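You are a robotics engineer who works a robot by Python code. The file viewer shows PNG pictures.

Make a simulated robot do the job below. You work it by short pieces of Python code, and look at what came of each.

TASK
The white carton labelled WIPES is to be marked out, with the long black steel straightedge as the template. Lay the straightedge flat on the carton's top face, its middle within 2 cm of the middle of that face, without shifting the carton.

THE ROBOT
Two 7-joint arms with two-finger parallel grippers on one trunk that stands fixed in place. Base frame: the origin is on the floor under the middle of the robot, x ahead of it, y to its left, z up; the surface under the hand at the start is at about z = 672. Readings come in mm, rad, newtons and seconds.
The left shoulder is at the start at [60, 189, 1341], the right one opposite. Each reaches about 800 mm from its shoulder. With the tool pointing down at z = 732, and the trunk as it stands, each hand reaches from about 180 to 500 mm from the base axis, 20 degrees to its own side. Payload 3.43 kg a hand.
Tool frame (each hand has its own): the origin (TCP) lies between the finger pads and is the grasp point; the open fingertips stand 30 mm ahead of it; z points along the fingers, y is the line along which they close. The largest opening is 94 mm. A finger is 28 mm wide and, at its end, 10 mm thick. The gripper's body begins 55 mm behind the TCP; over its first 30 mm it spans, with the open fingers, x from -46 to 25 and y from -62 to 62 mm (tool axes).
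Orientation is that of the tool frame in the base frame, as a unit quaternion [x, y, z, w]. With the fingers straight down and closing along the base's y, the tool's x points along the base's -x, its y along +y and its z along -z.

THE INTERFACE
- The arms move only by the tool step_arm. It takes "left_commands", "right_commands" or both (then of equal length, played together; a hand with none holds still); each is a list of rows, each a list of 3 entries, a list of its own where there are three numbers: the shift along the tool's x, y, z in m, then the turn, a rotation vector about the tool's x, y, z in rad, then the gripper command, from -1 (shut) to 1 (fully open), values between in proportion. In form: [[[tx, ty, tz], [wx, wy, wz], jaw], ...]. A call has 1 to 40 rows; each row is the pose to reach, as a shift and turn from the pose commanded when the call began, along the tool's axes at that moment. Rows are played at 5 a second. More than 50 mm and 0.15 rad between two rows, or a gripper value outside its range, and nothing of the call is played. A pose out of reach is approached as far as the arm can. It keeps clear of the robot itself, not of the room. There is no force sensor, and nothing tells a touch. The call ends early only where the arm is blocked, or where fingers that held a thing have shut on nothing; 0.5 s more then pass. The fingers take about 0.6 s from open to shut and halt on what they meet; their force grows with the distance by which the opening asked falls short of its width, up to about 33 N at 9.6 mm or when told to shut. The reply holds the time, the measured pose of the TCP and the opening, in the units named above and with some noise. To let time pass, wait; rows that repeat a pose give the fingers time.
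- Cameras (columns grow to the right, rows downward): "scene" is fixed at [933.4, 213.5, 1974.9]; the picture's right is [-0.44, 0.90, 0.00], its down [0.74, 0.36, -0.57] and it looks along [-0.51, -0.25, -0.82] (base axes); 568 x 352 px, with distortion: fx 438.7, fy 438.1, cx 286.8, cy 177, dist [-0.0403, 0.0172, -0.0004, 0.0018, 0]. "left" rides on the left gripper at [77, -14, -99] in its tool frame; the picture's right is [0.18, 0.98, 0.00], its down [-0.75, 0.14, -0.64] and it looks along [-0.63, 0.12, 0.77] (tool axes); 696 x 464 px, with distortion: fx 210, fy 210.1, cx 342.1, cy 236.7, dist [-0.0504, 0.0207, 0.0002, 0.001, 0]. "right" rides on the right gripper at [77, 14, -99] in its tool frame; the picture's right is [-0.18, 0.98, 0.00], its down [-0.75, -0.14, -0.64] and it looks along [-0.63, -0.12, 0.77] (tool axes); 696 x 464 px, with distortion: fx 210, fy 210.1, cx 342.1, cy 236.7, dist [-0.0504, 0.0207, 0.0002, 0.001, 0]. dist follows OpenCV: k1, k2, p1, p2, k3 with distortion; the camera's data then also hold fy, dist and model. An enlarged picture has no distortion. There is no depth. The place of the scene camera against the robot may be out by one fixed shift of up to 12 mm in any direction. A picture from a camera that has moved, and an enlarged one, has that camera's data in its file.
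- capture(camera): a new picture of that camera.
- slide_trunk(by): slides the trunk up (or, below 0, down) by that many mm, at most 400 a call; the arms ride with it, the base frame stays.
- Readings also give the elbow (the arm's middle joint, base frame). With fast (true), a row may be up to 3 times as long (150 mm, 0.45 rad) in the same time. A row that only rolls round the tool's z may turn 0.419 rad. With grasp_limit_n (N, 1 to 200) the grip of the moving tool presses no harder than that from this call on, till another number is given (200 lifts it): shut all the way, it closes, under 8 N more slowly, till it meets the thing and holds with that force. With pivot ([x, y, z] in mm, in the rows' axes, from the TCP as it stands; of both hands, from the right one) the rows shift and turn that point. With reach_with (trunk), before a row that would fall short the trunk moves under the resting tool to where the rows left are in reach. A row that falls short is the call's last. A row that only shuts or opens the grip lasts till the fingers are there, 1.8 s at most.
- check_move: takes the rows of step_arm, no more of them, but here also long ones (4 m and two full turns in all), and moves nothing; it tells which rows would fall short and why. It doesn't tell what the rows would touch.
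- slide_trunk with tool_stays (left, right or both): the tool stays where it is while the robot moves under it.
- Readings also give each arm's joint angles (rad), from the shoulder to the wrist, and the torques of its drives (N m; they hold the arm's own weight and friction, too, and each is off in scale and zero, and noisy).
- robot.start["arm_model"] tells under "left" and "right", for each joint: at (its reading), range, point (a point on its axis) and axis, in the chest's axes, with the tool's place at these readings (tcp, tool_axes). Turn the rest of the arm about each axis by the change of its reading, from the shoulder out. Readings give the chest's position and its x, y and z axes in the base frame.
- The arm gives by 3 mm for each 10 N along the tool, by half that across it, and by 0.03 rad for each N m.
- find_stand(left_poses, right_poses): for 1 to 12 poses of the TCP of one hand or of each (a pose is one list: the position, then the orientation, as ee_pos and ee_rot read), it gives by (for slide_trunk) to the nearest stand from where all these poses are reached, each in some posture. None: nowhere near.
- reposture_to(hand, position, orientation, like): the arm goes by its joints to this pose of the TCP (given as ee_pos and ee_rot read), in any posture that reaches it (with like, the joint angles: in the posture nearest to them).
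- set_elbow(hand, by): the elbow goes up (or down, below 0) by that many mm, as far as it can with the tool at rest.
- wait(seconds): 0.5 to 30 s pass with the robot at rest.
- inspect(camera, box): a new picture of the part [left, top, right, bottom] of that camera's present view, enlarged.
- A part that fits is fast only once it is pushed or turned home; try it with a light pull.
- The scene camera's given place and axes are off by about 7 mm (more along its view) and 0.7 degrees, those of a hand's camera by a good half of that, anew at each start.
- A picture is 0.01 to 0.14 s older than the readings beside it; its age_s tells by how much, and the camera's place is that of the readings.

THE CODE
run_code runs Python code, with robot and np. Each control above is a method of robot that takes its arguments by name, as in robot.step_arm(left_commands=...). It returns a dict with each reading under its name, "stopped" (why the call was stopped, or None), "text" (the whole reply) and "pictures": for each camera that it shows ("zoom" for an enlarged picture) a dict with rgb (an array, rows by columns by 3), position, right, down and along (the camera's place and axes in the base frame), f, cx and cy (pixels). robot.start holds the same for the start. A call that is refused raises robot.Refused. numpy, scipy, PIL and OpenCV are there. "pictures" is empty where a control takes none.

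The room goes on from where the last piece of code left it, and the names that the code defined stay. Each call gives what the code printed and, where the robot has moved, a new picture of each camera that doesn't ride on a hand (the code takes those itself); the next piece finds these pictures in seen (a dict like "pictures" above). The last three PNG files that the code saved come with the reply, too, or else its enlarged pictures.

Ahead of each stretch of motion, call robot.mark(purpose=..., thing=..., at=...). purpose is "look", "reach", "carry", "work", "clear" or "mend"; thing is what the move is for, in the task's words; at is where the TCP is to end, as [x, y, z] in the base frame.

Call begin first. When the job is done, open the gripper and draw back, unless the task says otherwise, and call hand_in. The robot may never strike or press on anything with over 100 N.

Request:
begin()

```text
The code runs in /workdir/runs/start0.
time_s: 0.0
left_ee_pos: [285.1, 325.1, 1313.0]
left_ee_rot: [0.0, 1.0, 0.0, 0.001]
left_grip_width: 94.1
left_joint angles: [0.546, 0.068, -0.173, 2.347, 0.0, 0.899, -0.546]
left_joint torques: [-0.3, -4.11, -7.03, -5.24, 0.11, 0.06, -0.03]
left_elbow: [85.8, 202.8, 1660.1]
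right_ee_pos: [299.1, -182.2, 1314.6]
right_ee_rot: [0.0, 1.0, 0.0, 0.0]
right_grip_width: 94.2
right_joint angles: [-0.028, -0.096, 0.0, 2.335, 0.0, 0.902, 0.028]
right_joint torques: [0.02, -4.41, -5.63, -4.71, 0.04, -0.01, -0.02]
right_elbow: [61.7, -189.1, 1661.7]
trunk travel left (down, up): [-913.0, 77.0]
chest position: [-0.5, -0.4, 1340.6]
chest axes: [[1.0, -0.0004, -0.0004], [0.0004, 1.0, -0.0003], [0.0004, 0.0003, 1.0]]
at 0 s; pictures: scene
```

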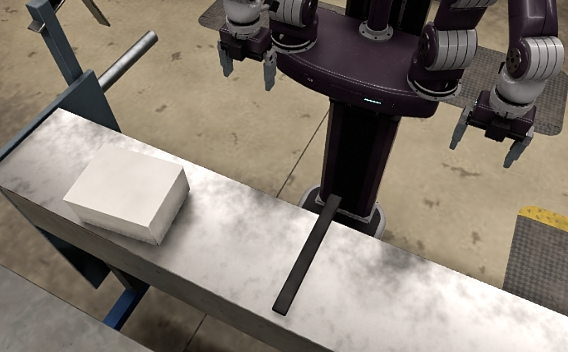

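```python
from PIL import Image
import json
print({k:(v if k not in('pictures','text') else None) for k,v in robot.start.items()})
print(robot.start['text'])
p=robot.start['pictures']['scene']; print({k:v for k,v in p.items() if k!='rgb'})
def save(p,name,s=1):
    im=Image.fromarray(np.asarray(p['rgb']).astype(np.uint8))
    if s!=1: im=im.resize((int(im.width*s),int(im.height*s)),Image.LANCZOS)
    im.save(name)
S0=robot.capture(camera='scene')['pictures']['scene']; save(S0,'scene.png',2.5)
L0=robot.capture(camera='left')['pictures']['left']; save(L0,'left.png',2)
R0=robot.capture(camera='right')['pictures']['right']; save(R0,'right.png',2)
for p in (L0,R0): print({k:v for k,v in p.items() if k!='rgb'})
```

```text
{'stopped': None, 'text': None, 'time_s': 0.0, 'left_ee_pos': [285.1, 325.1, 1313.0], 'left_ee_rot': [0.0, 1.0, 0.0, 0.001], 'left_grip_width': 94.1, 'left_joint angles': [0.546, 0.068, -0.173, 2.347, 0.0, 0.899, -0.546], 'left_joint torques': [-0.3, -4.11, -7.03, -5.24, 0.11, 0.06, -0.03], 'left_elbow': [85.8, 202.8, 1660.1], 'right_ee_pos': [299.1, -182.2, 1314.6], 'right_ee_rot': [0.0, 1.0, 0.0, 0.0], 'right_grip_width': 94.2, 'right_joint angles': [-0.028, -0.096, 0.0, 2.335, 0.0, 0.902, 0.028], 'right_joint torques': [0.02, -4.41, -5.63, -4.71, 0.04, -0.01, -0.02], 'right_elbow': [61.7, -189.1, 1661.7], 'trunk travel left (down, up)': [-913.0, 77.0], 'chest position': [-0.5, -0.4, 1340.6], 'chest axes': [[1.0, -0.0004, -0.0004], [0.0004, 1.0, -0.0003], [0.0004, 0.0003, 1.0]], 'pictures': None, 'arm_model': {'left': {'at': [0.54699, 0.06842, -0.17244, 2.34764, 0.0, 0.89815, -0.54699], 'range': [[-2.25147, 2.25147], [-0.31416, 2.70526], [-0.45379, 1.65806], [0.03491, 2.56563], [-2.86234, 2.86234], [-2.00713, 0.95993], [-3.00197, 3.00197]], 'point': [[59.5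, 188.5, -99.5], [59.4, 188.4, 0.5], [68.6, 194.0, 158.9], [83.9, 203.3, 320.4], [160.2, 249.8, 293.6], [283.1, 324.7, 179.1], [283.2, 324.7, 109.1]], 'axis': [[-0.0004, -0.0003, 1.0], [-0.5201, 0.8541, 0.0], [-0.5201, 0.8541, 0.0], [-0.5201, 0.8541, 0.0], [-0.6683, -0.407, 0.6227], [-0.5201, 0.8541, 0.0001], [-0.0003, -0.0003, 1.0]], 'slides': [False, False, False, False, False, False, False], 'tcp': [283.2, 324.7, -25.9], 'tool_axes': [[-1.0, 0.0, -0.0003], [0.0, 1.0, 0.0003], [0.0003, 0.0003, -1.0]]}, 'right': {'at': [-0.02827, -0.09529, -0.00017, 2.33473, 0.0, 0.90216, 0.02862], 'range': [[-2.25147, 2.25147], [-0.31416, 2.70526], [-0.45379, 1.65806], [0.03491, 2.56563], [-2.86234, 2.86234], [-2.00713, 0.95993], [-3.00197, 3.00197]], 'point': [[59.5, -189.2, -99.6], [59.4, -189.2, 0.4], [44.3, -189.7, 158.4], [63.6, -189.2, 319.8], [153.0, -186.7, 293.3], [297.3, -182.6, 179.4], [297.3, -182.5, 109.4]], 'axis': [[0.0004, 0.0003, -1.0], [-0.0283, 0.9996, 0.0003], [-0.0283, 0.9996, 0.0003], [-0.0283, 0.9996, 0.0003], [0.7846, 0.0224, -0.6196], [-0.0283, 0.9996, 0.0002], [0.0004, 0.0003, -1.0]], 'slides': [False, False, False, False, False, False, False], 'tcp': [297.4, -182.5, -25.6], 'tool_axes': [[-1.0, 0.0004, -0.0004], [0.0004, 1.0, 0.0003], [0.0004, 0.0003, -1.0]]}}}
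time_s: 0.0
left_ee_pos: [285.1, 325.1, 1313.0]
left_ee_rot: [0.0, 1.0, 0.0, 0.001]
left_grip_width: 94.1
left_joint angles: [0.546, 0.068, -0.173, 2.347, 0.0, 0.899, -0.546]
left_joint torques: [-0.3, -4.11, -7.03, -5.24, 0.11, 0.06, -0.03]
left_elbow: [85.8, 202.8, 1660.1]
right_ee_pos: [299.1, -182.2, 1314.6]
right_ee_rot: [0.0, 1.0, 0.0, 0.0]
right_grip_width: 94.2
right_joint angles: [-0.028, -0.096, 0.0, 2.335, 0.0, 0.902, 0.028]
right_joint torques: [0.02, -4.41, -5.63, -4.71, 0.04, -0.01, -0.02]
right_elbow: [61.7, -189.1, 1661.7]
trunk travel left (down, up): [-913.0, 77.0]
chest position: [-0.5, -0.4, 1340.6]
chest axes: [[1.0, -0.0004, -0.0004], [0.0004, 1.0, -0.0003], [0.0004, 0.0003, 1.0]]
{'position': array([ 933.4,  213.5, 1974.9]), 'right': array([-0.4377,  0.8991,  0.    ]), 'down': array([ 0.7391,  0.3598, -0.5694]), 'along': array([-0.512 , -0.2493, -0.8221]), 'f': 438.7, 'cx': 286.8, 'cy': 177.0, 'fy': 438.1, 'dist': array([-0.0403,  0.0172, -0.0004,  0.0018,  0.    ]), 'model': 'radial', 'age_s': 0.097}
{'position': array([ 207.3,  311.3, 1413.3]), 'right': array([-1.832e-01,  9.831e-01,  3.000e-04]), 'down': array([0.7545, 0.1404, 0.6411]), 'along': array([ 0.6302,  0.1177, -0.7675]), 'f': 210.0, 'cx': 342.1, 'cy': 236.7, 'fy': 210.1, 'dist': array([-0.0504,  0.0207,  0.0002,  0.001 ,  0.    ]), 'model': 'radial', 'age_s': 0.091}
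{'position': array([ 220. , -167. , 1414.9]), 'right': array([1.854e-01, 9.827e-01, 7.000e-04]), 'down': array([ 0.7531, -0.1425,  0.6423]), 'along': array([ 0.6313, -0.1185, -0.7664]), 'f': 210.0, 'cx': 342.1, 'cy': 236.7, 'fy': 210.1, 'dist': array([-0.0504,  0.0207,  0.0002,  0.001 ,  0.    ]), 'model': 'radial', 'age_s': 0.081}
at 0 s; pictures: scene.png, left.png, right.png
```

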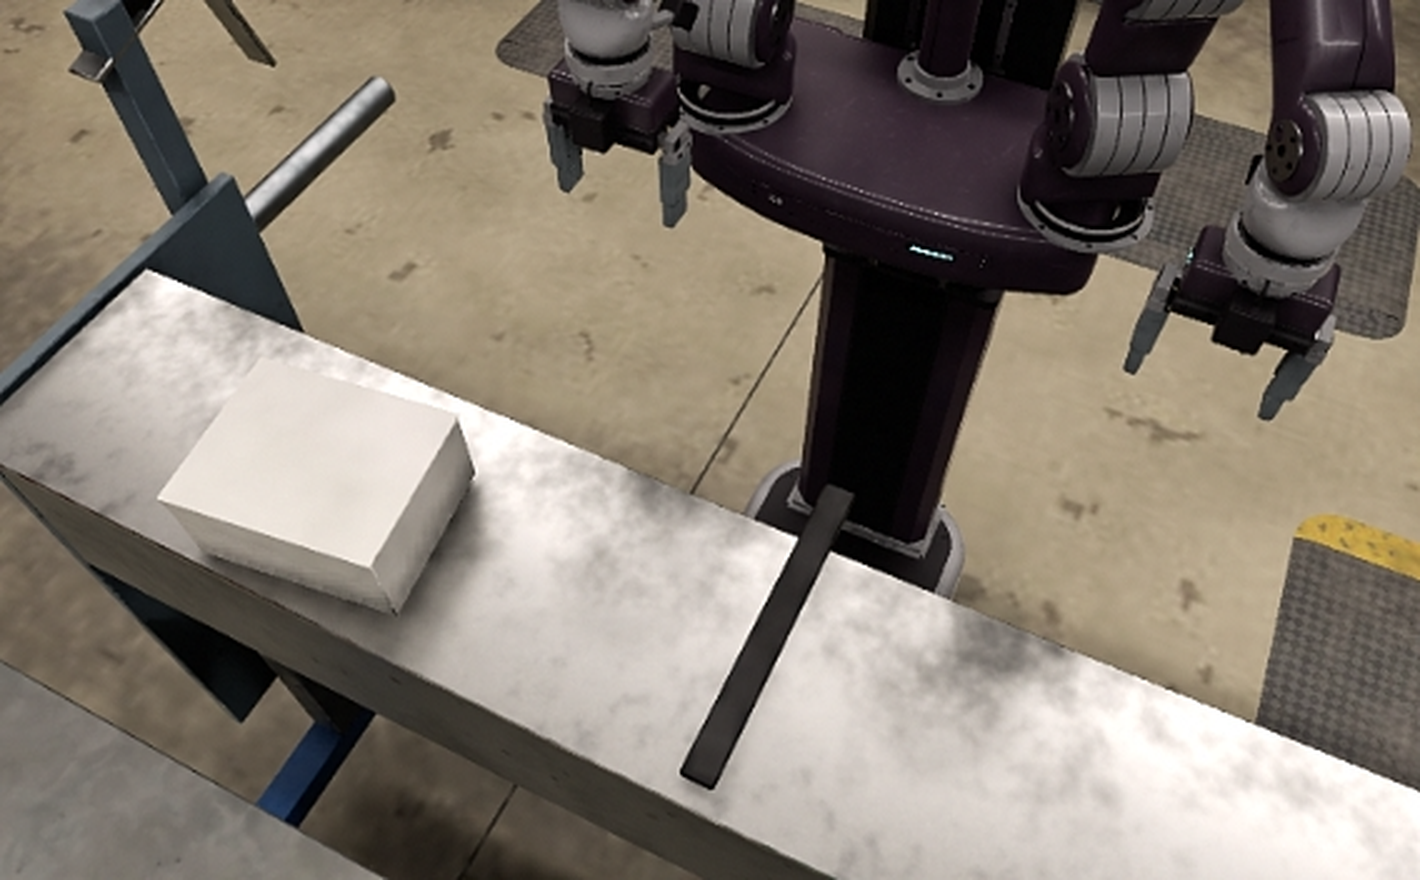

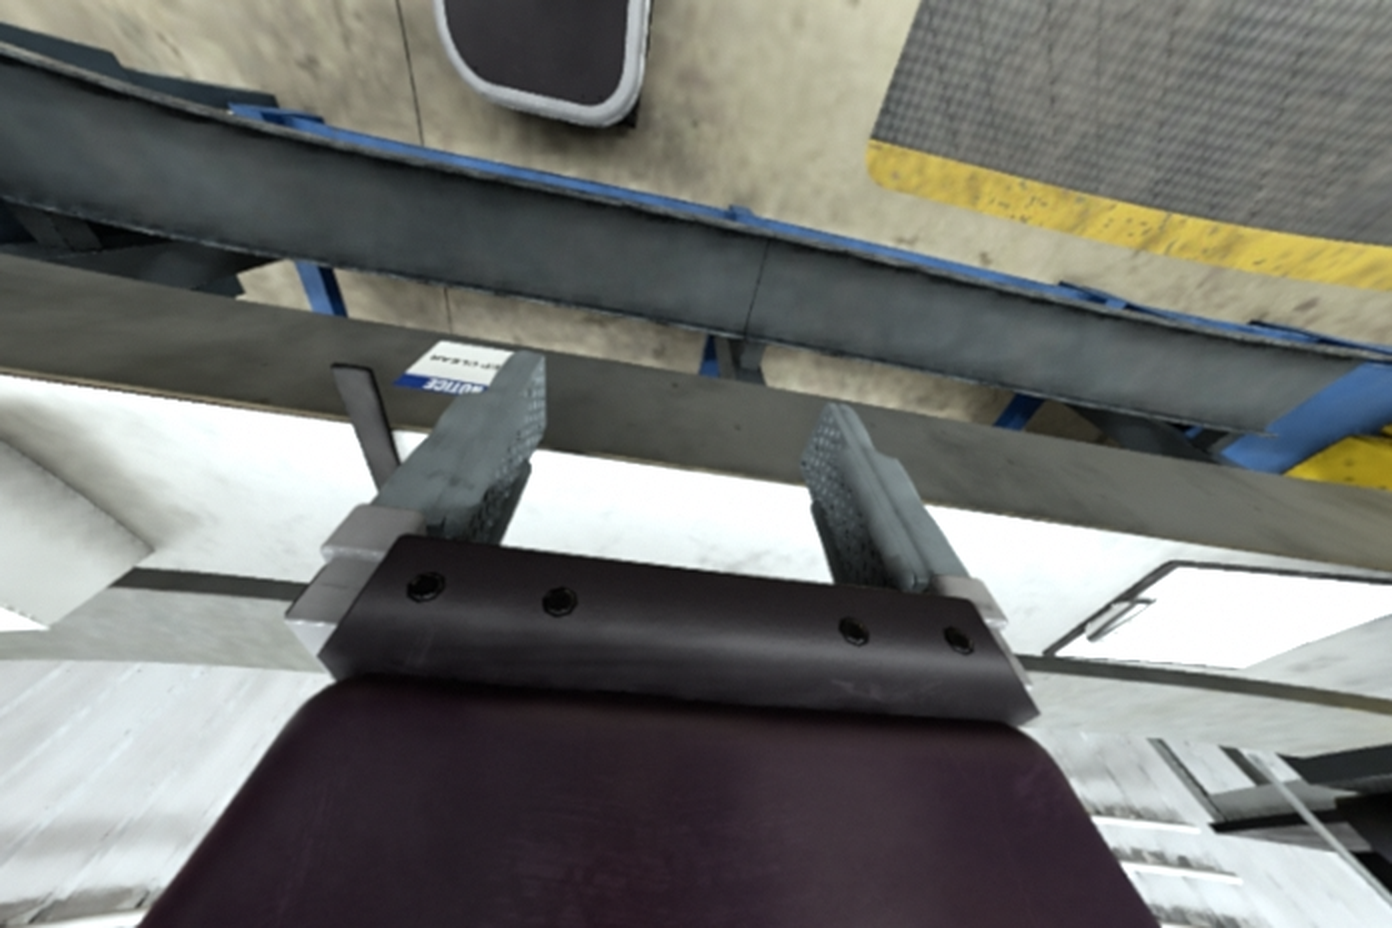

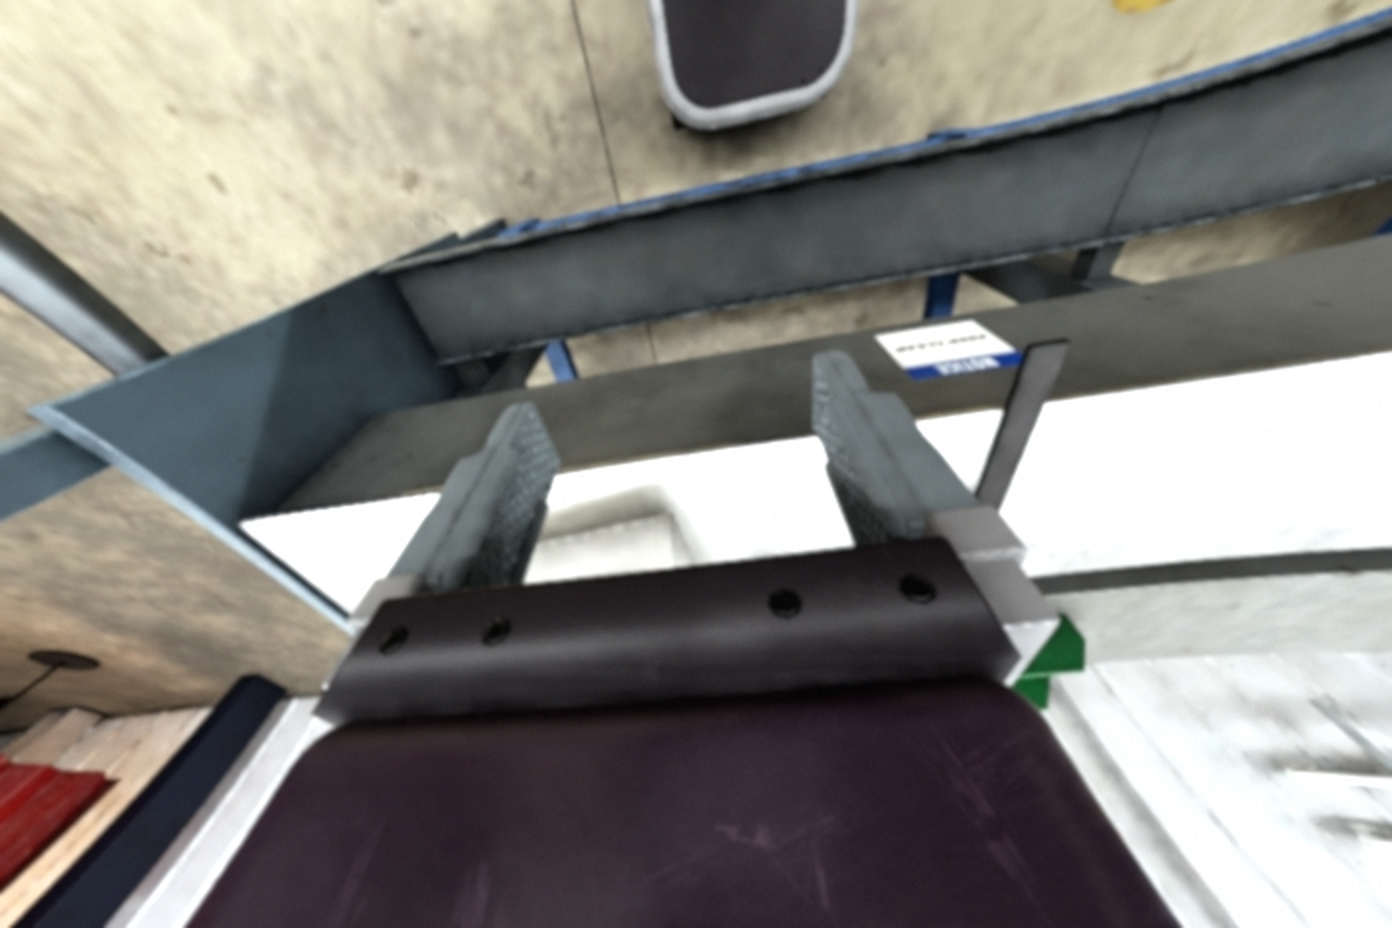

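```python
Z1=robot.inspect(camera='scene',box=[240,185,380,325])['pictures']['zoom']; save(Z1,'z1.png')
Z2=robot.inspect(camera='scene',box=[55,125,205,255])['pictures']['zoom']; save(Z2,'z2.png')
Z3=robot.inspect(camera='right',box=[450,150,570,270])['pictures']['zoom']; save(Z3,'z3.png')
for p in (Z1,Z2,Z3): print(p['rgb'].shape,{k:v for k,v in p.items() if k!='rgb'})
```

```text
(351, 568, 3) {'position': array([ 933.4,  213.5, 1974.9]), 'right': array([-0.4377,  0.8991,  0.    ]), 'down': array([ 0.7391,  0.3598, -0.5694]), 'along': array([-0.512 , -0.2493, -0.8221]), 'f': 1091.5, 'cx': 226.1, 'cy': -20.0, 'age_s': 0.097}
(351, 568, 3) {'position': array([ 933.4,  213.5, 1974.9]), 'right': array([-0.4377,  0.8991,  0.    ]), 'down': array([ 0.7391,  0.3598, -0.5694]), 'along': array([-0.512 , -0.2493, -0.8221]), 'f': 1167.1, 'cx': 705.8, 'cy': 140.1, 'age_s': 0.097}
(460, 696, 3) {'position': array([ 220. , -167. , 1414.9]), 'right': array([1.854e-01, 9.827e-01, 7.000e-04]), 'down': array([ 0.7531, -0.1425,  0.6423]), 'along': array([ 0.6313, -0.1185, -0.7664]), 'f': 782.4, 'cx': -292.1, 'cy': 332.3, 'age_s': 0.081}
at 0 s; pictures: z1.png, z2.png, z3.png
```

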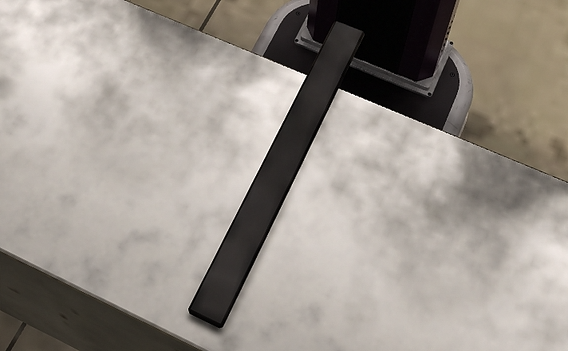

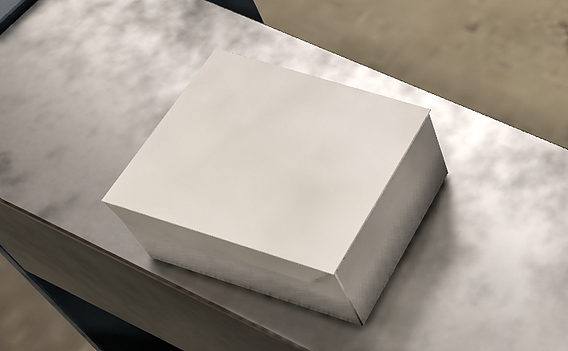

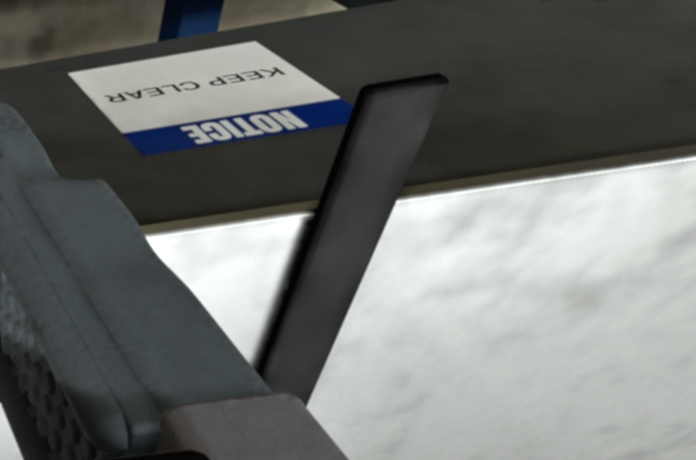

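```python
Z4=robot.inspect(camera='left',box=[0,160,230,330])['pictures']['zoom']; save(Z4,'z4.png',1.5)
Z5=robot.inspect(camera='left',box=[490,240,696,380])['pictures']['zoom']; save(Z5,'z5.png')
Z6=robot.inspect(camera='right',box=[250,220,380,305])['pictures']['zoom']; save(Z6,'z6.png')
for p in (Z4,Z5,Z6): print(p['rgb'].shape,{k:v for k,v in p.items() if k!='rgb'})
```

```text
(460, 696, 3) {'position': array([ 207.3,  311.3, 1413.3]), 'right': array([-1.832e-01,  9.831e-01,  3.000e-04]), 'down': array([0.7545, 0.1404, 0.6411]), 'along': array([ 0.6302,  0.1177, -0.7675]), 'f': 550.2, 'cx': 942.8, 'cy': 207.6, 'age_s': 0.091}
(460, 696, 3) {'position': array([ 207.3,  311.3, 1413.3]), 'right': array([-1.832e-01,  9.831e-01,  3.000e-04]), 'down': array([0.7545, 0.1404, 0.6411]), 'along': array([ 0.6302,  0.1177, -0.7675]), 'f': 669.4, 'cx': -444.7, 'cy': -10.1, 'age_s': 0.091}
(460, 696, 3) {'position': array([ 220. , -167. , 1414.9]), 'right': array([1.854e-01, 9.827e-01, 7.000e-04]), 'down': array([ 0.7531, -0.1425,  0.6423]), 'along': array([ 0.6313, -0.1185, -0.7664]), 'f': 1110.3, 'cx': 494.6, 'cy': 91.3, 'age_s': 0.081}
at 0 s; pictures: z4.png, z5.png, z6.png
```

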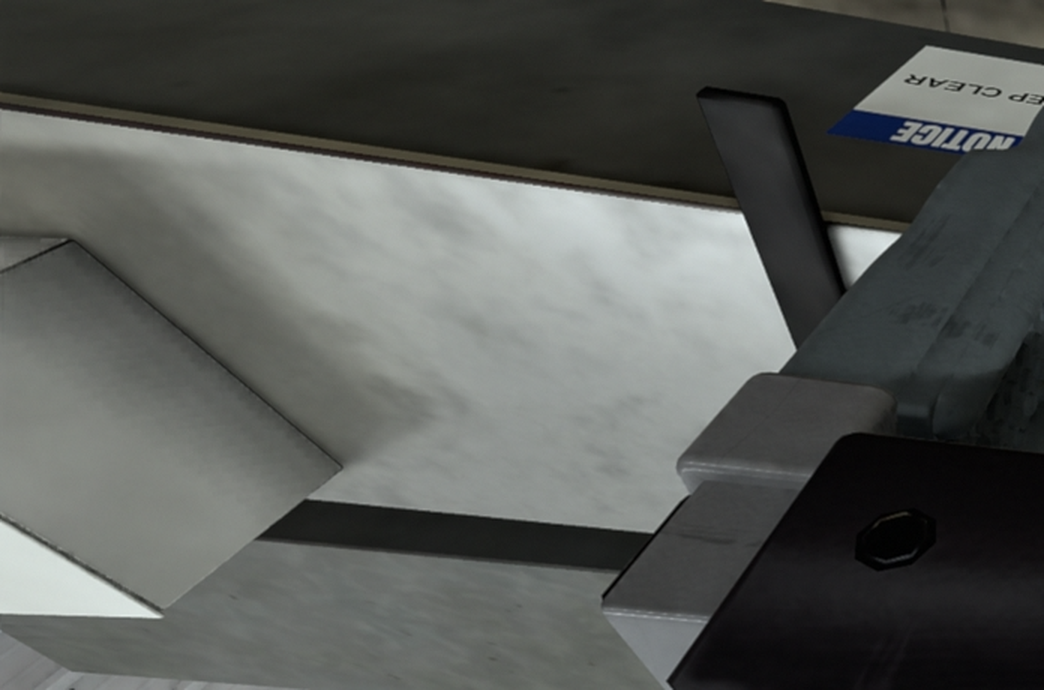

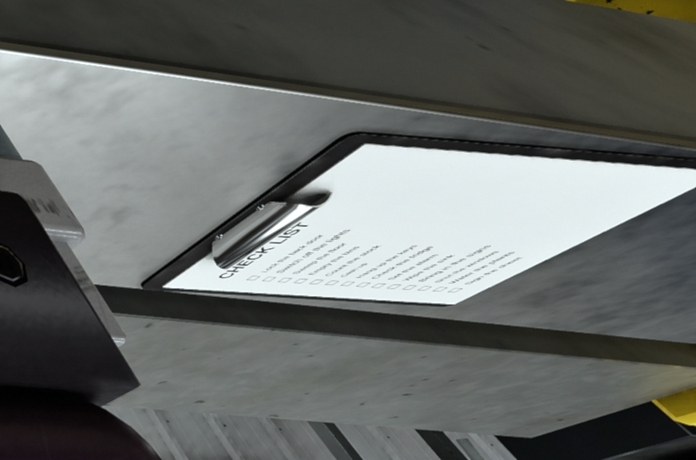

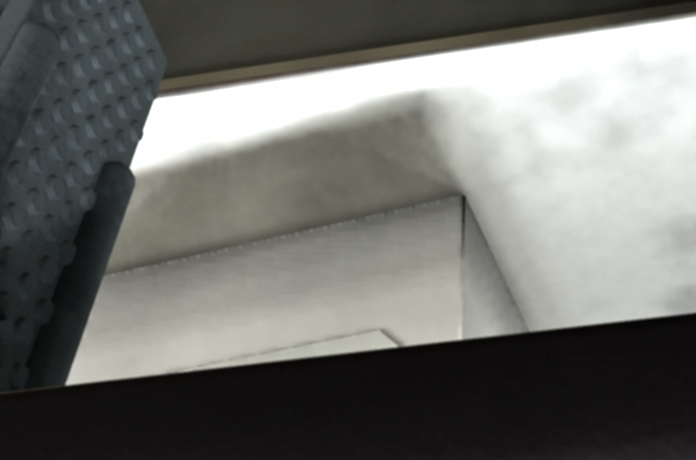

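```python
import cv2
np.set_printoptions(precision=1,suppress=True)
def ray(p,u,v):
    fy=p.get('fy',p['f'])
    if p.get('dist') is not None:
        K=np.array([[p['f'],0,p['cx']],[0,fy,p['cy']],[0,0,1.]])
        x,y=cv2.undistortPointsIter(np.array([[[u,v]]],float),K,np.array(p['dist'],float),None,None,(3,100,1e-9))[0,0]
    else: x,y=(u-p['cx'])/p['f'],(v-p['cy'])/fy
    d=x*np.array(p['right'])+y*np.array(p['down'])+np.array(p['along'])
    return np.array(p['position'],float),d/np.linalg.norm(d)
def onz(p,u,v,z):
    o,d=ray(p,u,v); return o+d*(z-o[2])/d[2]
def tri(obs):
    A=np.zeros((3,3));b=np.zeros(3);rs=[ray(*o) for o in obs]
    for o,d in rs:
        M=np.eye(3)-np.outer(d,d);A+=M;b+=M@o
    X=np.linalg.solve(A,b)
    return X,np.array([np.linalg.norm(np.cross(X-o,d)) for o,d in rs])
def proj(p,X):
    d=np.array(X,float)-p['position']; z=d@p['along']; x=d@p['right']/z;y=d@p['down']/z
    if p.get('dist') is not None:
        k1,k2,p1,p2,k3=p['dist'];r2=x*x+y*y;s=1+k1*r2+k2*r2*r2+k3*r2**3
        x,y=x*s+2*p1*x*y+p2*(r2+2*x*x),y*s+p1*(r2+2*y*y)+2*p2*x*y
    return np.array([p['cx']+p['f']*x,p['cy']+p.get('fy',p['f'])*y])
print('near -y corner',tri([(Z1,335,21),(Z3,364,90),(Z4,698/1.5,97/1.5)]))
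print('near +y corner',tri([(Z1,363,31),(Z3,447,81),(Z4,780/1.5,104/1.5)]))
print('hand only',tri([(Z3,364,90),(Z4,698/1.5,97/1.5)]),tri([(Z3,447,81),(Z4,780/1.5,104/1.5)]))
print('carton near +y bottom',tri([(Z2,448,172),(Z6,464,196),(Z4,72/1.5,239/1.5)]))
print('carton near +y bottom hand',tri([(Z6,464,196),(Z4,72/1.5,239/1.5)]))
print('carton far +y bottom',tri([(Z2,362,324),(Z4,342/1.5,467/1.5)]))
print('carton far +y top',tri([(Z2,334,274),(Z4,163/1.5,614/1.5)]))
```

```text
near -y corner (array([ 394.5,   65.5, 1115.2]), array([1.2, 2.4, 1.7]))
near +y corner (array([ 393.9,   94.4, 1115.8]), array([2.2, 1.5, 1.1]))
hand only (array([ 393.9,   66.3, 1115.8]), array([2., 2.])) (array([ 393.4,   95.9, 1116.1]), array([0.1, 0.1]))
carton near +y bottom (array([ 524.4, -237.9, 1109. ]), array([1.5, 2.3, 1.1]))
carton near +y bottom hand (array([ 522.2, -235.7, 1110.6]), array([1.2, 1.2]))
carton far +y bottom (array([ 680.8, -220. , 1110.2]), array([0.3, 0.3]))
carton far +y top (array([ 682.1, -218.3, 1199.7]), array([0.1, 0.1]))
at 0 s; pictures: none, as the robot has not moved
```

```python
for n,uv in dict(nearm=(335,21),nearp=(363,31),farm=(189,310),farp=(221,323)).items(): print(n,onz(Z1,*uv,1116))
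for n,uv in dict(e1=(130,2),e2=(560,180),f1=(0,249),f2=(205,349)).items(): print(n,onz(Z1,*uv,1110))
C=[onz(Z2,*uv,1200) for uv in [(219,46),(431,109),(334,274),(102,202)]]
print(np.array(C),np.mean(C,0))
Z7=robot.inspect(camera='scene',box=[255,285,315,325])['pictures']['zoom']; save(Z7,'z7.png',2)
Z8=robot.inspect(camera='scene',box=[302,187,362,227])['pictures']['zoom']; 
def saveg(p,name,s=2,g=0.5):
    q=dict(p); q['rgb']=(255*(np.asarray(p['rgb'])/255.)**g); save(q,name,s)
saveg(Z8,'z8.png');saveg(Z7,'z7.png')
Z9=robot.inspect(camera='right',box=[480,160,560,215])['pictures']['zoom']; saveg(Z9,'z9.png',2)
for p in (Z7,Z8,Z9): print(p['rgb'].shape,{k:v for k,v in p.items() if k in('f','cx','cy')})
```

```text
nearm [ 395.8   64.8 1116. ]
nearp [ 394.6   92.3 1116. ]
farm [ 697.    65.7 1116. ]
farp [ 695.1   93.  1116. ]
e1 [ 457.6 -119.8 1110. ]
e2 [ 456.8  299.1 1110. ]
f1 [ 718.5  -98.2 1110. ]
f2 [ 717.2   89.9 1110. ]
[[ 545.  -438.7 1200. ]
 [ 521.8 -238.4 1200. ]
 [ 682.1 -218.2 1200. ]
 [ 709.4 -418.7 1200. ]] [ 614.6 -328.5 1200. ]
(351, 568, 3) {'f': 3795.5, 'cx': 300.4, 'cy': -938.0}
(351, 568, 3) {'f': 3834.8, 'cx': -111.5, 'cy': -87.3}
(460, 696, 3) {'f': 1696.3, 'cx': -1123.9, 'cy': 637.9}
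at 0 s; pictures: z8.png, z7.png, z9.png
```

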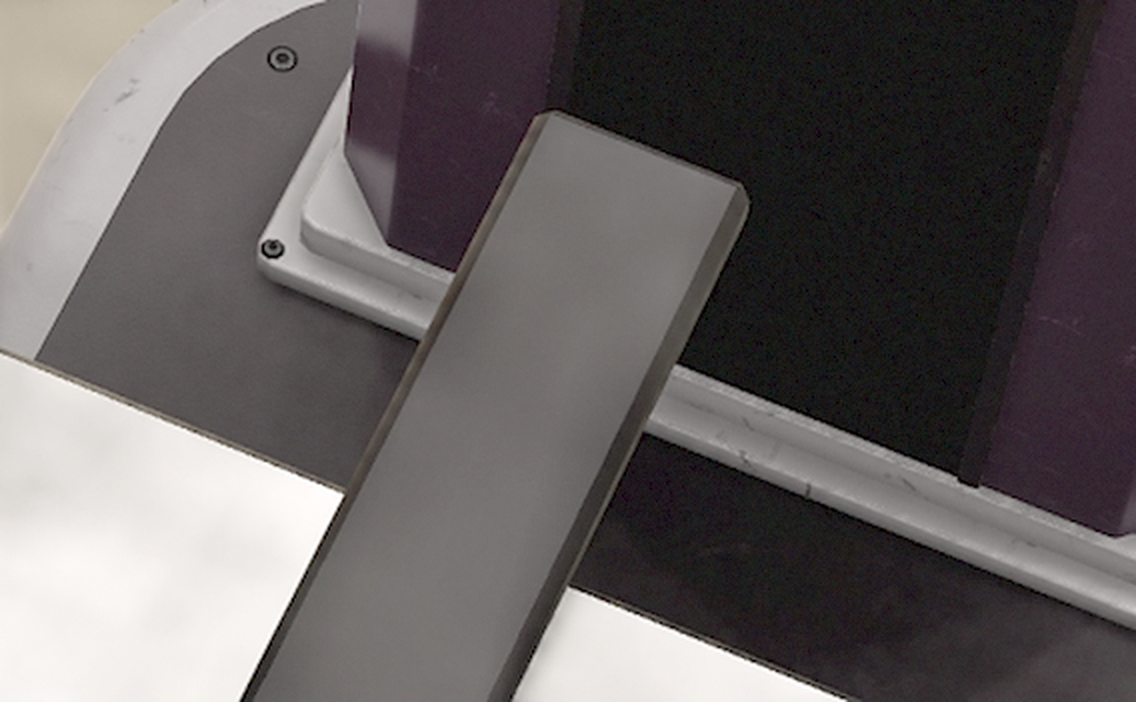

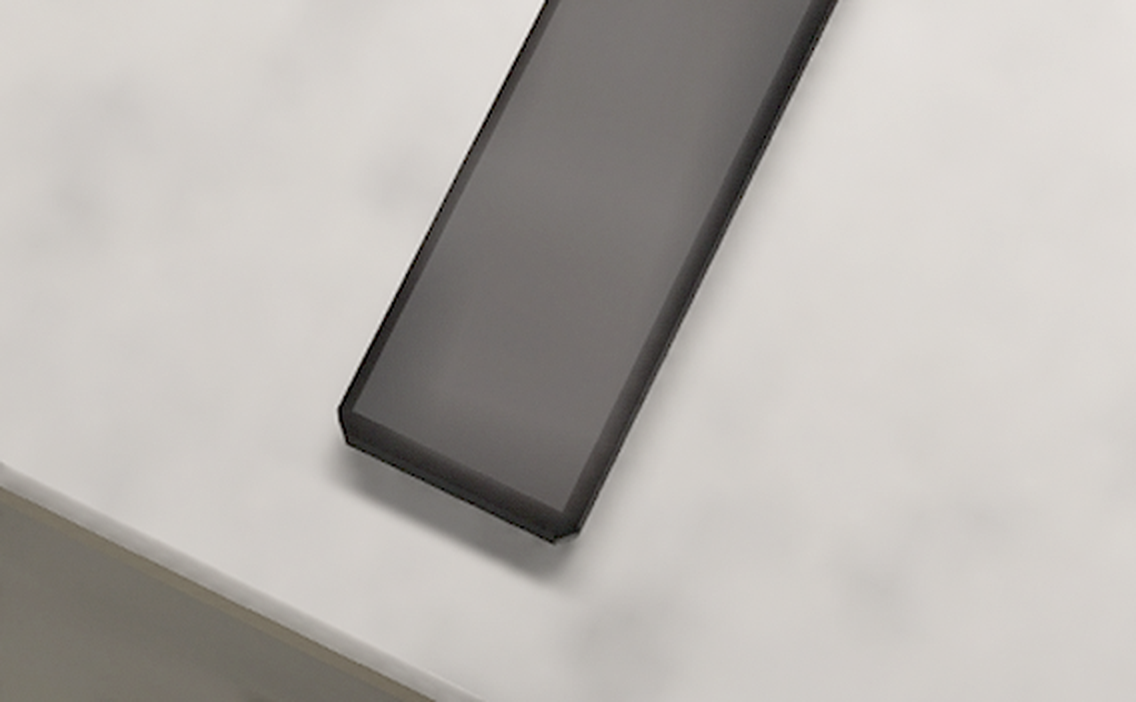

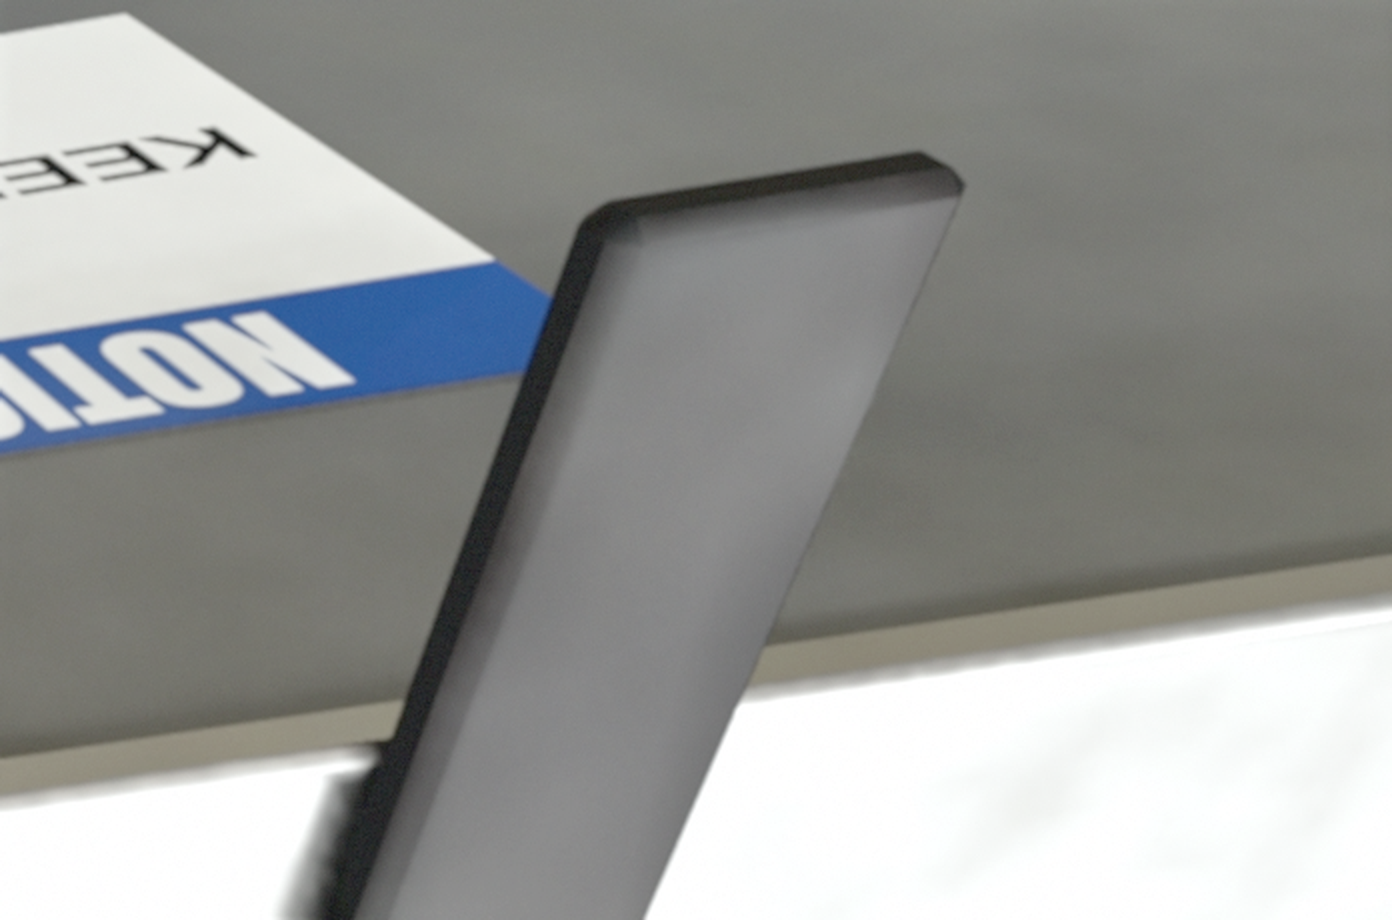

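```python
from scipy.spatial.transform import Rotation as Rot
Rdown=Rot.from_quat([0,1,0,0])
def Ryaw(deg): return Rot.from_euler('z',deg,degrees=True)*Rdown
cmd=dict(p=np.array(robot.start['right_ee_pos'],float),R=Rot.from_quat(robot.start['right_ee_rot']))
def rows_for(poses):
    out=[]
    for p,R,j in poses:
        out.append([list(map(float,cmd['R'].inv().apply(np.array(p,float)-cmd['p'])/1000)),list(map(float,(cmd['R'].inv()*R).as_rotvec())),float(j)])
    return out
r=robot.check_move(right_commands=rows_for([([420,-50,1270],Rdown,0.3),([545,79,1180],Rdown,0.3),([545,79,1140],Rdown,0.3),([545,60,1220],Rdown,0.3),([580,-130,1270],Ryaw(4),0.3),([615,-328,1265],Ryaw(7),0.3),([615,-328,1230],Ryaw(7),0.3),([615,-328,1270],Ryaw(7),0.3),([520,-300,1330],Ryaw(7),0.3)]))
print(r['text'])
print(robot.find_stand(right_poses=[[545,79,1140,0,1,0,0],[615,-328,1230]+list(Ryaw(7).as_quat()),[615,-328,1270]+list(Ryaw(7).as_quat())])['text'])
F1=robot.inspect(camera='right',box=[220,160,480,300])['pictures']['zoom']; saveg(F1,'f1.png',2,0.8)
F2=robot.inspect(camera='scene',box=[200,35,300,100])['pictures']['zoom']; saveg(F2,'f2.png',2,0.7)
F3=robot.inspect(camera='scene',box=[440,105,545,175])['pictures']['zoom']; saveg(F3,'f3.png',2,0.7)
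```

```text
right hand would fall short: row 2, 3, 4, 5, 6, 7, 8, 9 (row 2: joint 6 at its end (1 is at the shoulder); short by 70.0 mm and 0.0 rad; no clear posture reaches the last pose from here; it does with the tool turned by [-0.262, -0.035, 0.0] rad about the base axes; with reach_with the robot looks for a place from which the rows are in reach)
by: None
at 0 s; pictures: scene, f1.png, f2.png, f3.png
```

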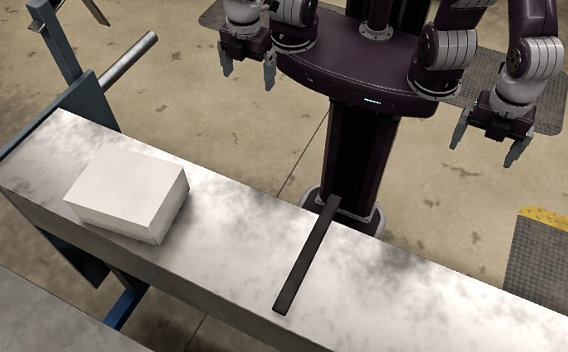

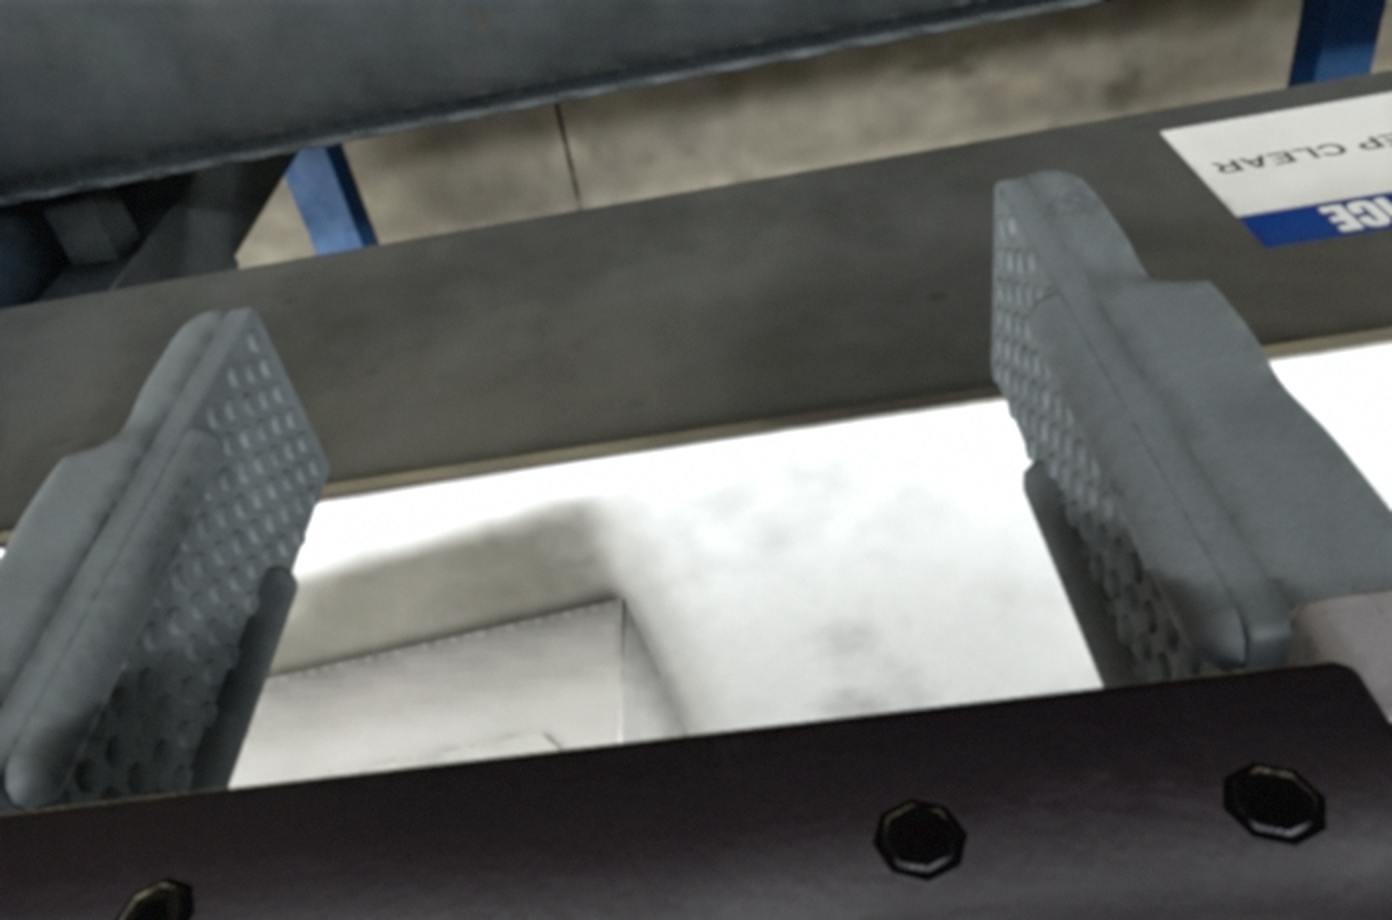

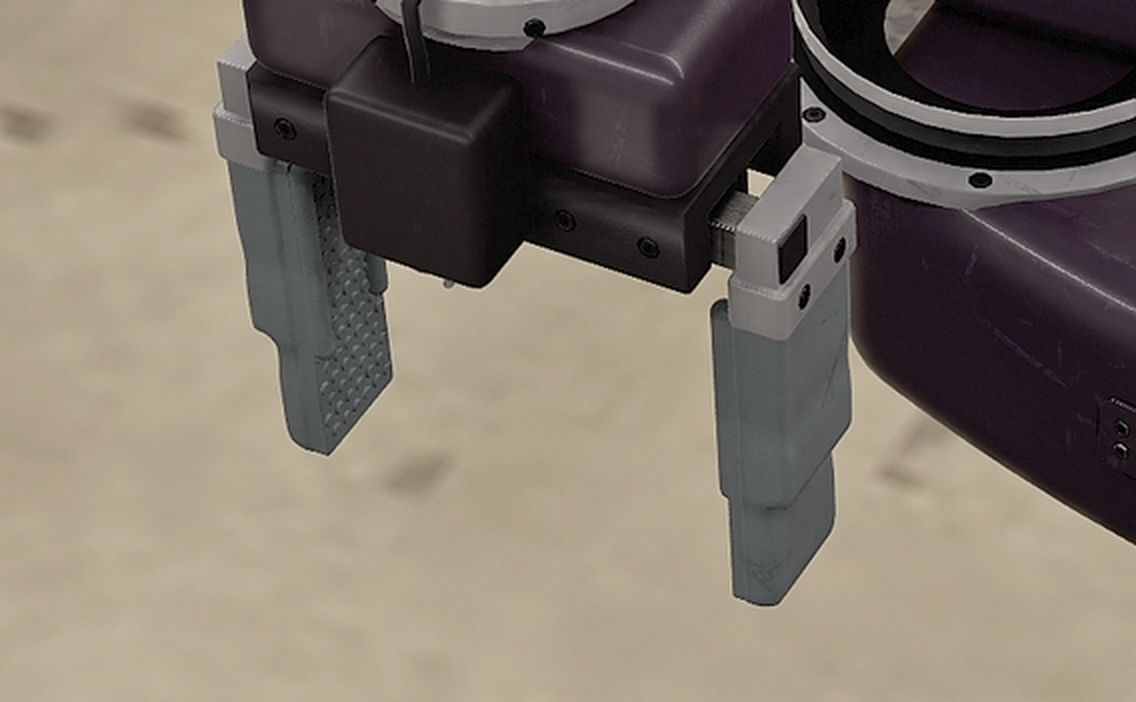

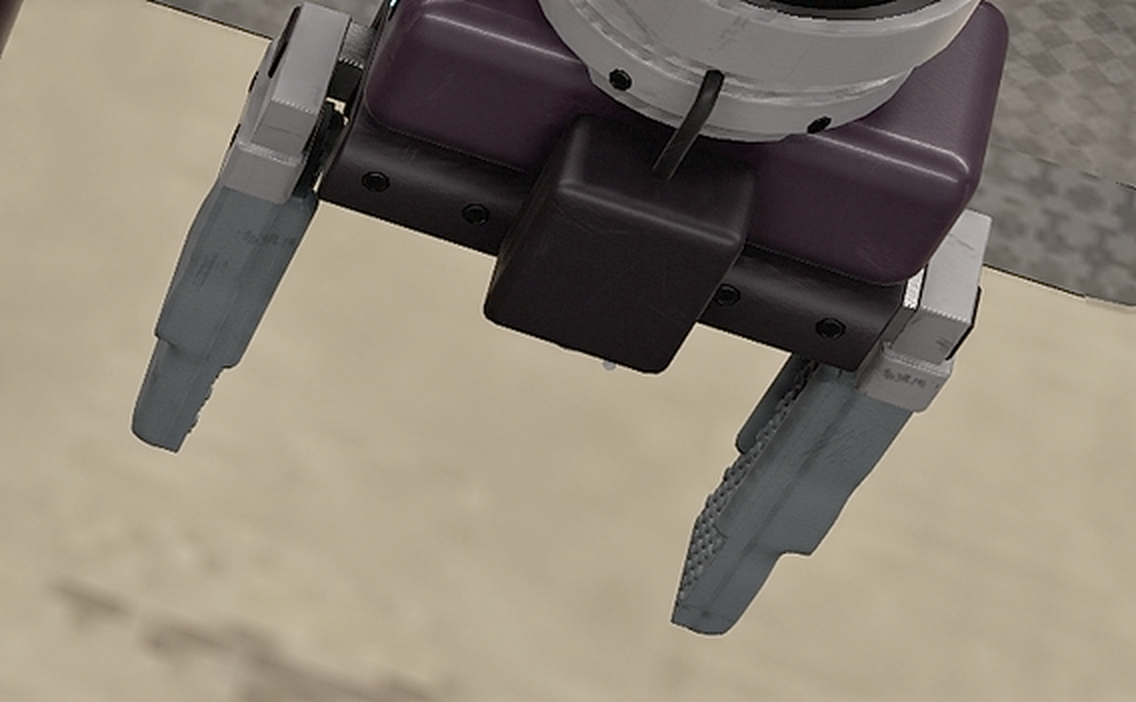

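```python
from scipy.optimize import least_squares
AM=robot.start['arm_model']
def fk(side,q,cz=1340.6,allp=False):
    m=AM[side];R=np.eye(3);t=np.zeros(3);pts=[]
    for i in range(7):
        a=np.array(m['axis'][i]);a=a/np.linalg.norm(a);p=np.array(m['point'][i])
        pts.append(R@p+t+[0,0,cz])
        Ri=Rot.from_rotvec(a*(q[i]-m['at'][i])).as_matrix()
        t=t+R@(p-Ri@p);R=R@Ri
    P=R@np.array(m['tcp'])+t+[0,0,cz]
    Rt=R@np.array(m['tool_axes']).T
    return (P,Rt,np.array(pts)) if allp else (P,Rt)
def ik(side,P,R,cz=1340.6,q0=None,n=6,w=0.01):
    m=AM[side];lo,hi=np.array(m['range']).T;lo=lo+0.03;hi=hi-0.03
    best=None;rng=np.random.default_rng(0)
    qa=np.array(m['at'] if q0 is None else q0)
    for k in range(n):
        s=np.clip(qa,lo+1e-3,hi-1e-3) if k==0 else rng.uniform(lo,hi)
        def f(q):
            p,r=fk(side,q,cz)
            return np.r_[p-P,300*Rot.from_matrix(r@R.as_matrix().T).as_rotvec(),w*(q-qa)]
        o=least_squares(f,s,bounds=(lo,hi),max_nfev=60)
        e=np.linalg.norm(o.fun[:6])
        if best is None or e<best[0]-0.1: best=(e,o.x)
        if e<0.3: break
    return best
np.set_printoptions(precision=2,suppress=True)
def Rt(yaw,tilt): return Rot.from_euler('z',yaw,degrees=True)*Rot.from_euler('y',-tilt,degrees=True)*Rdown
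for cz in (1340,1415):
  for tilt in (0,10,20,30):
    R=Rt(0,tilt);P=np.array([545,79,1112])-30*R.apply([0,0,1])
    a=ik('right',P,R,cz,n=2)
    R=Rt(-14,tilt);P=np.array([615,-328,1202])-30*R.apply([0,0,1])
    b=ik('right',P,R,cz,n=2)
    print(cz,tilt,round(a[0],1),a[1],round(b[0],1),b[1])
```

```text
1340 0 15.3 [-0.5   1.16 -0.21  1.22 -0.    0.93  0.5 ] 50.3 [ 0.24  0.98 -0.21  1.31 -0.    0.93 -0.  ]
1340 10 0.0 [-0.54  1.06 -0.13  1.31 -0.13  0.75  0.63] 5.4 [ 0.24  0.98 -0.21  1.25 -0.    0.93 -0.  ]
1340 20 0.0 [-0.58  0.97 -0.09  1.51 -0.41  0.5   0.92] 0.0 [ 0.24  0.75  0.07  1.34 -0.    0.64 -0.  ]
1340 30 0.0 [-0.63  0.79  0.19  1.51 -0.97  0.36  1.5 ] 0.0 [ 0.24  0.67  0.06  1.57 -0.    0.32 -0.  ]
1415 0 1.6 [-0.5   1.37 -0.21  1.05 -0.    0.93  0.5 ] 28.7 [ 0.24  1.16 -0.21  1.19 -0.    0.93 -0.  ]
1415 10 0.0 [-0.54  1.12  0.09  1.15 -0.15  0.64  0.66] 0.0 [ 0.24  1.08 -0.15  1.23 -0.    0.8  -0.  ]
1415 20 0.0 [-0.58  1.08  0.03  1.4  -0.52  0.39  1.05] 0.0 [ 0.24  0.94 -0.07  1.46 -0.    0.46 -0.  ]
1415 30 0.0 [-0.63  1.12 -0.1   1.63  1.75 -0.3  -1.2 ] 0.0 [ 0.24  0.77  0.18  1.52 -0.    0.15 -0.  ]
at 0 s; pictures: none, as the robot has not moved
```

```python
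Z10=robot.inspect(camera='left',box=[145,172,225,227])['pictures']['zoom']; saveg(Z10,'z10.png',2)
from PIL import ImageDraw
def overlay(p,segs,name,s=2,g=0.5):
    im=Image.fromarray((255*(np.asarray(p['rgb'])/255.)**g).astype(np.uint8));im=im.resize((im.width*s,im.height*s),Image.LANCZOS)
    d=ImageDraw.Draw(im)
    for a,b in segs:
        pts=[tuple((proj(p,np.array(a)*(1-t)+np.array(b)*t)+0.5)*s-0.5) for t in np.linspace(0,1,12)]
        d.line(pts,fill=(255,0,0),width=1)
    im.save(name)
def fingersegs(P,R,w):
    segs=[]
    for sy in(-1,1):
        c=[P+R.apply(v) for v in [(-14,sy*w/2,0),(-14,sy*w/2,30),(14,sy*w/2,30),(14,sy*w/2,0)]]
        segs+=[(c[i],c[i+1]) for i in range(3)]
    return segs
fs=fingersegs(cmd['p'],cmd['R'],94.2)
overlay(F1,fs,'f1.png',g=0.8);overlay(F2,fs,'f2.png',g=0.8)
for uv in [(352,411),(563,511)]: print(onz(Z7,uv[0]/2,uv[1]/2,1118))
for uv in [(555,118),(737,192)]: print(onz(Z8,uv[0]/2,uv[1]/2,1118))
X=onz(Z7,563/2,511/2,1118)
for h in (4,5,6,7): print(h,2*proj(Z7,X+[2,0,-h]),2*proj(Z7,X+[0,2,-h]))
```

```text
[ 696.26   66.58 1118.  ]
[ 695.96   93.13 1118.  ]
[ 397.01   66.89 1118.  ]
[ 397.2    92.87 1118.  ]
4 [555.02 537.35] [578.68 529.17]
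5 [555.06 540.07] [578.7  531.89]
6 [555.11 542.78] [578.72 534.62]
7 [555.15 545.5 ] [578.74 537.33]
at 0 s; pictures: z10.png, f1.png, f2.png
```

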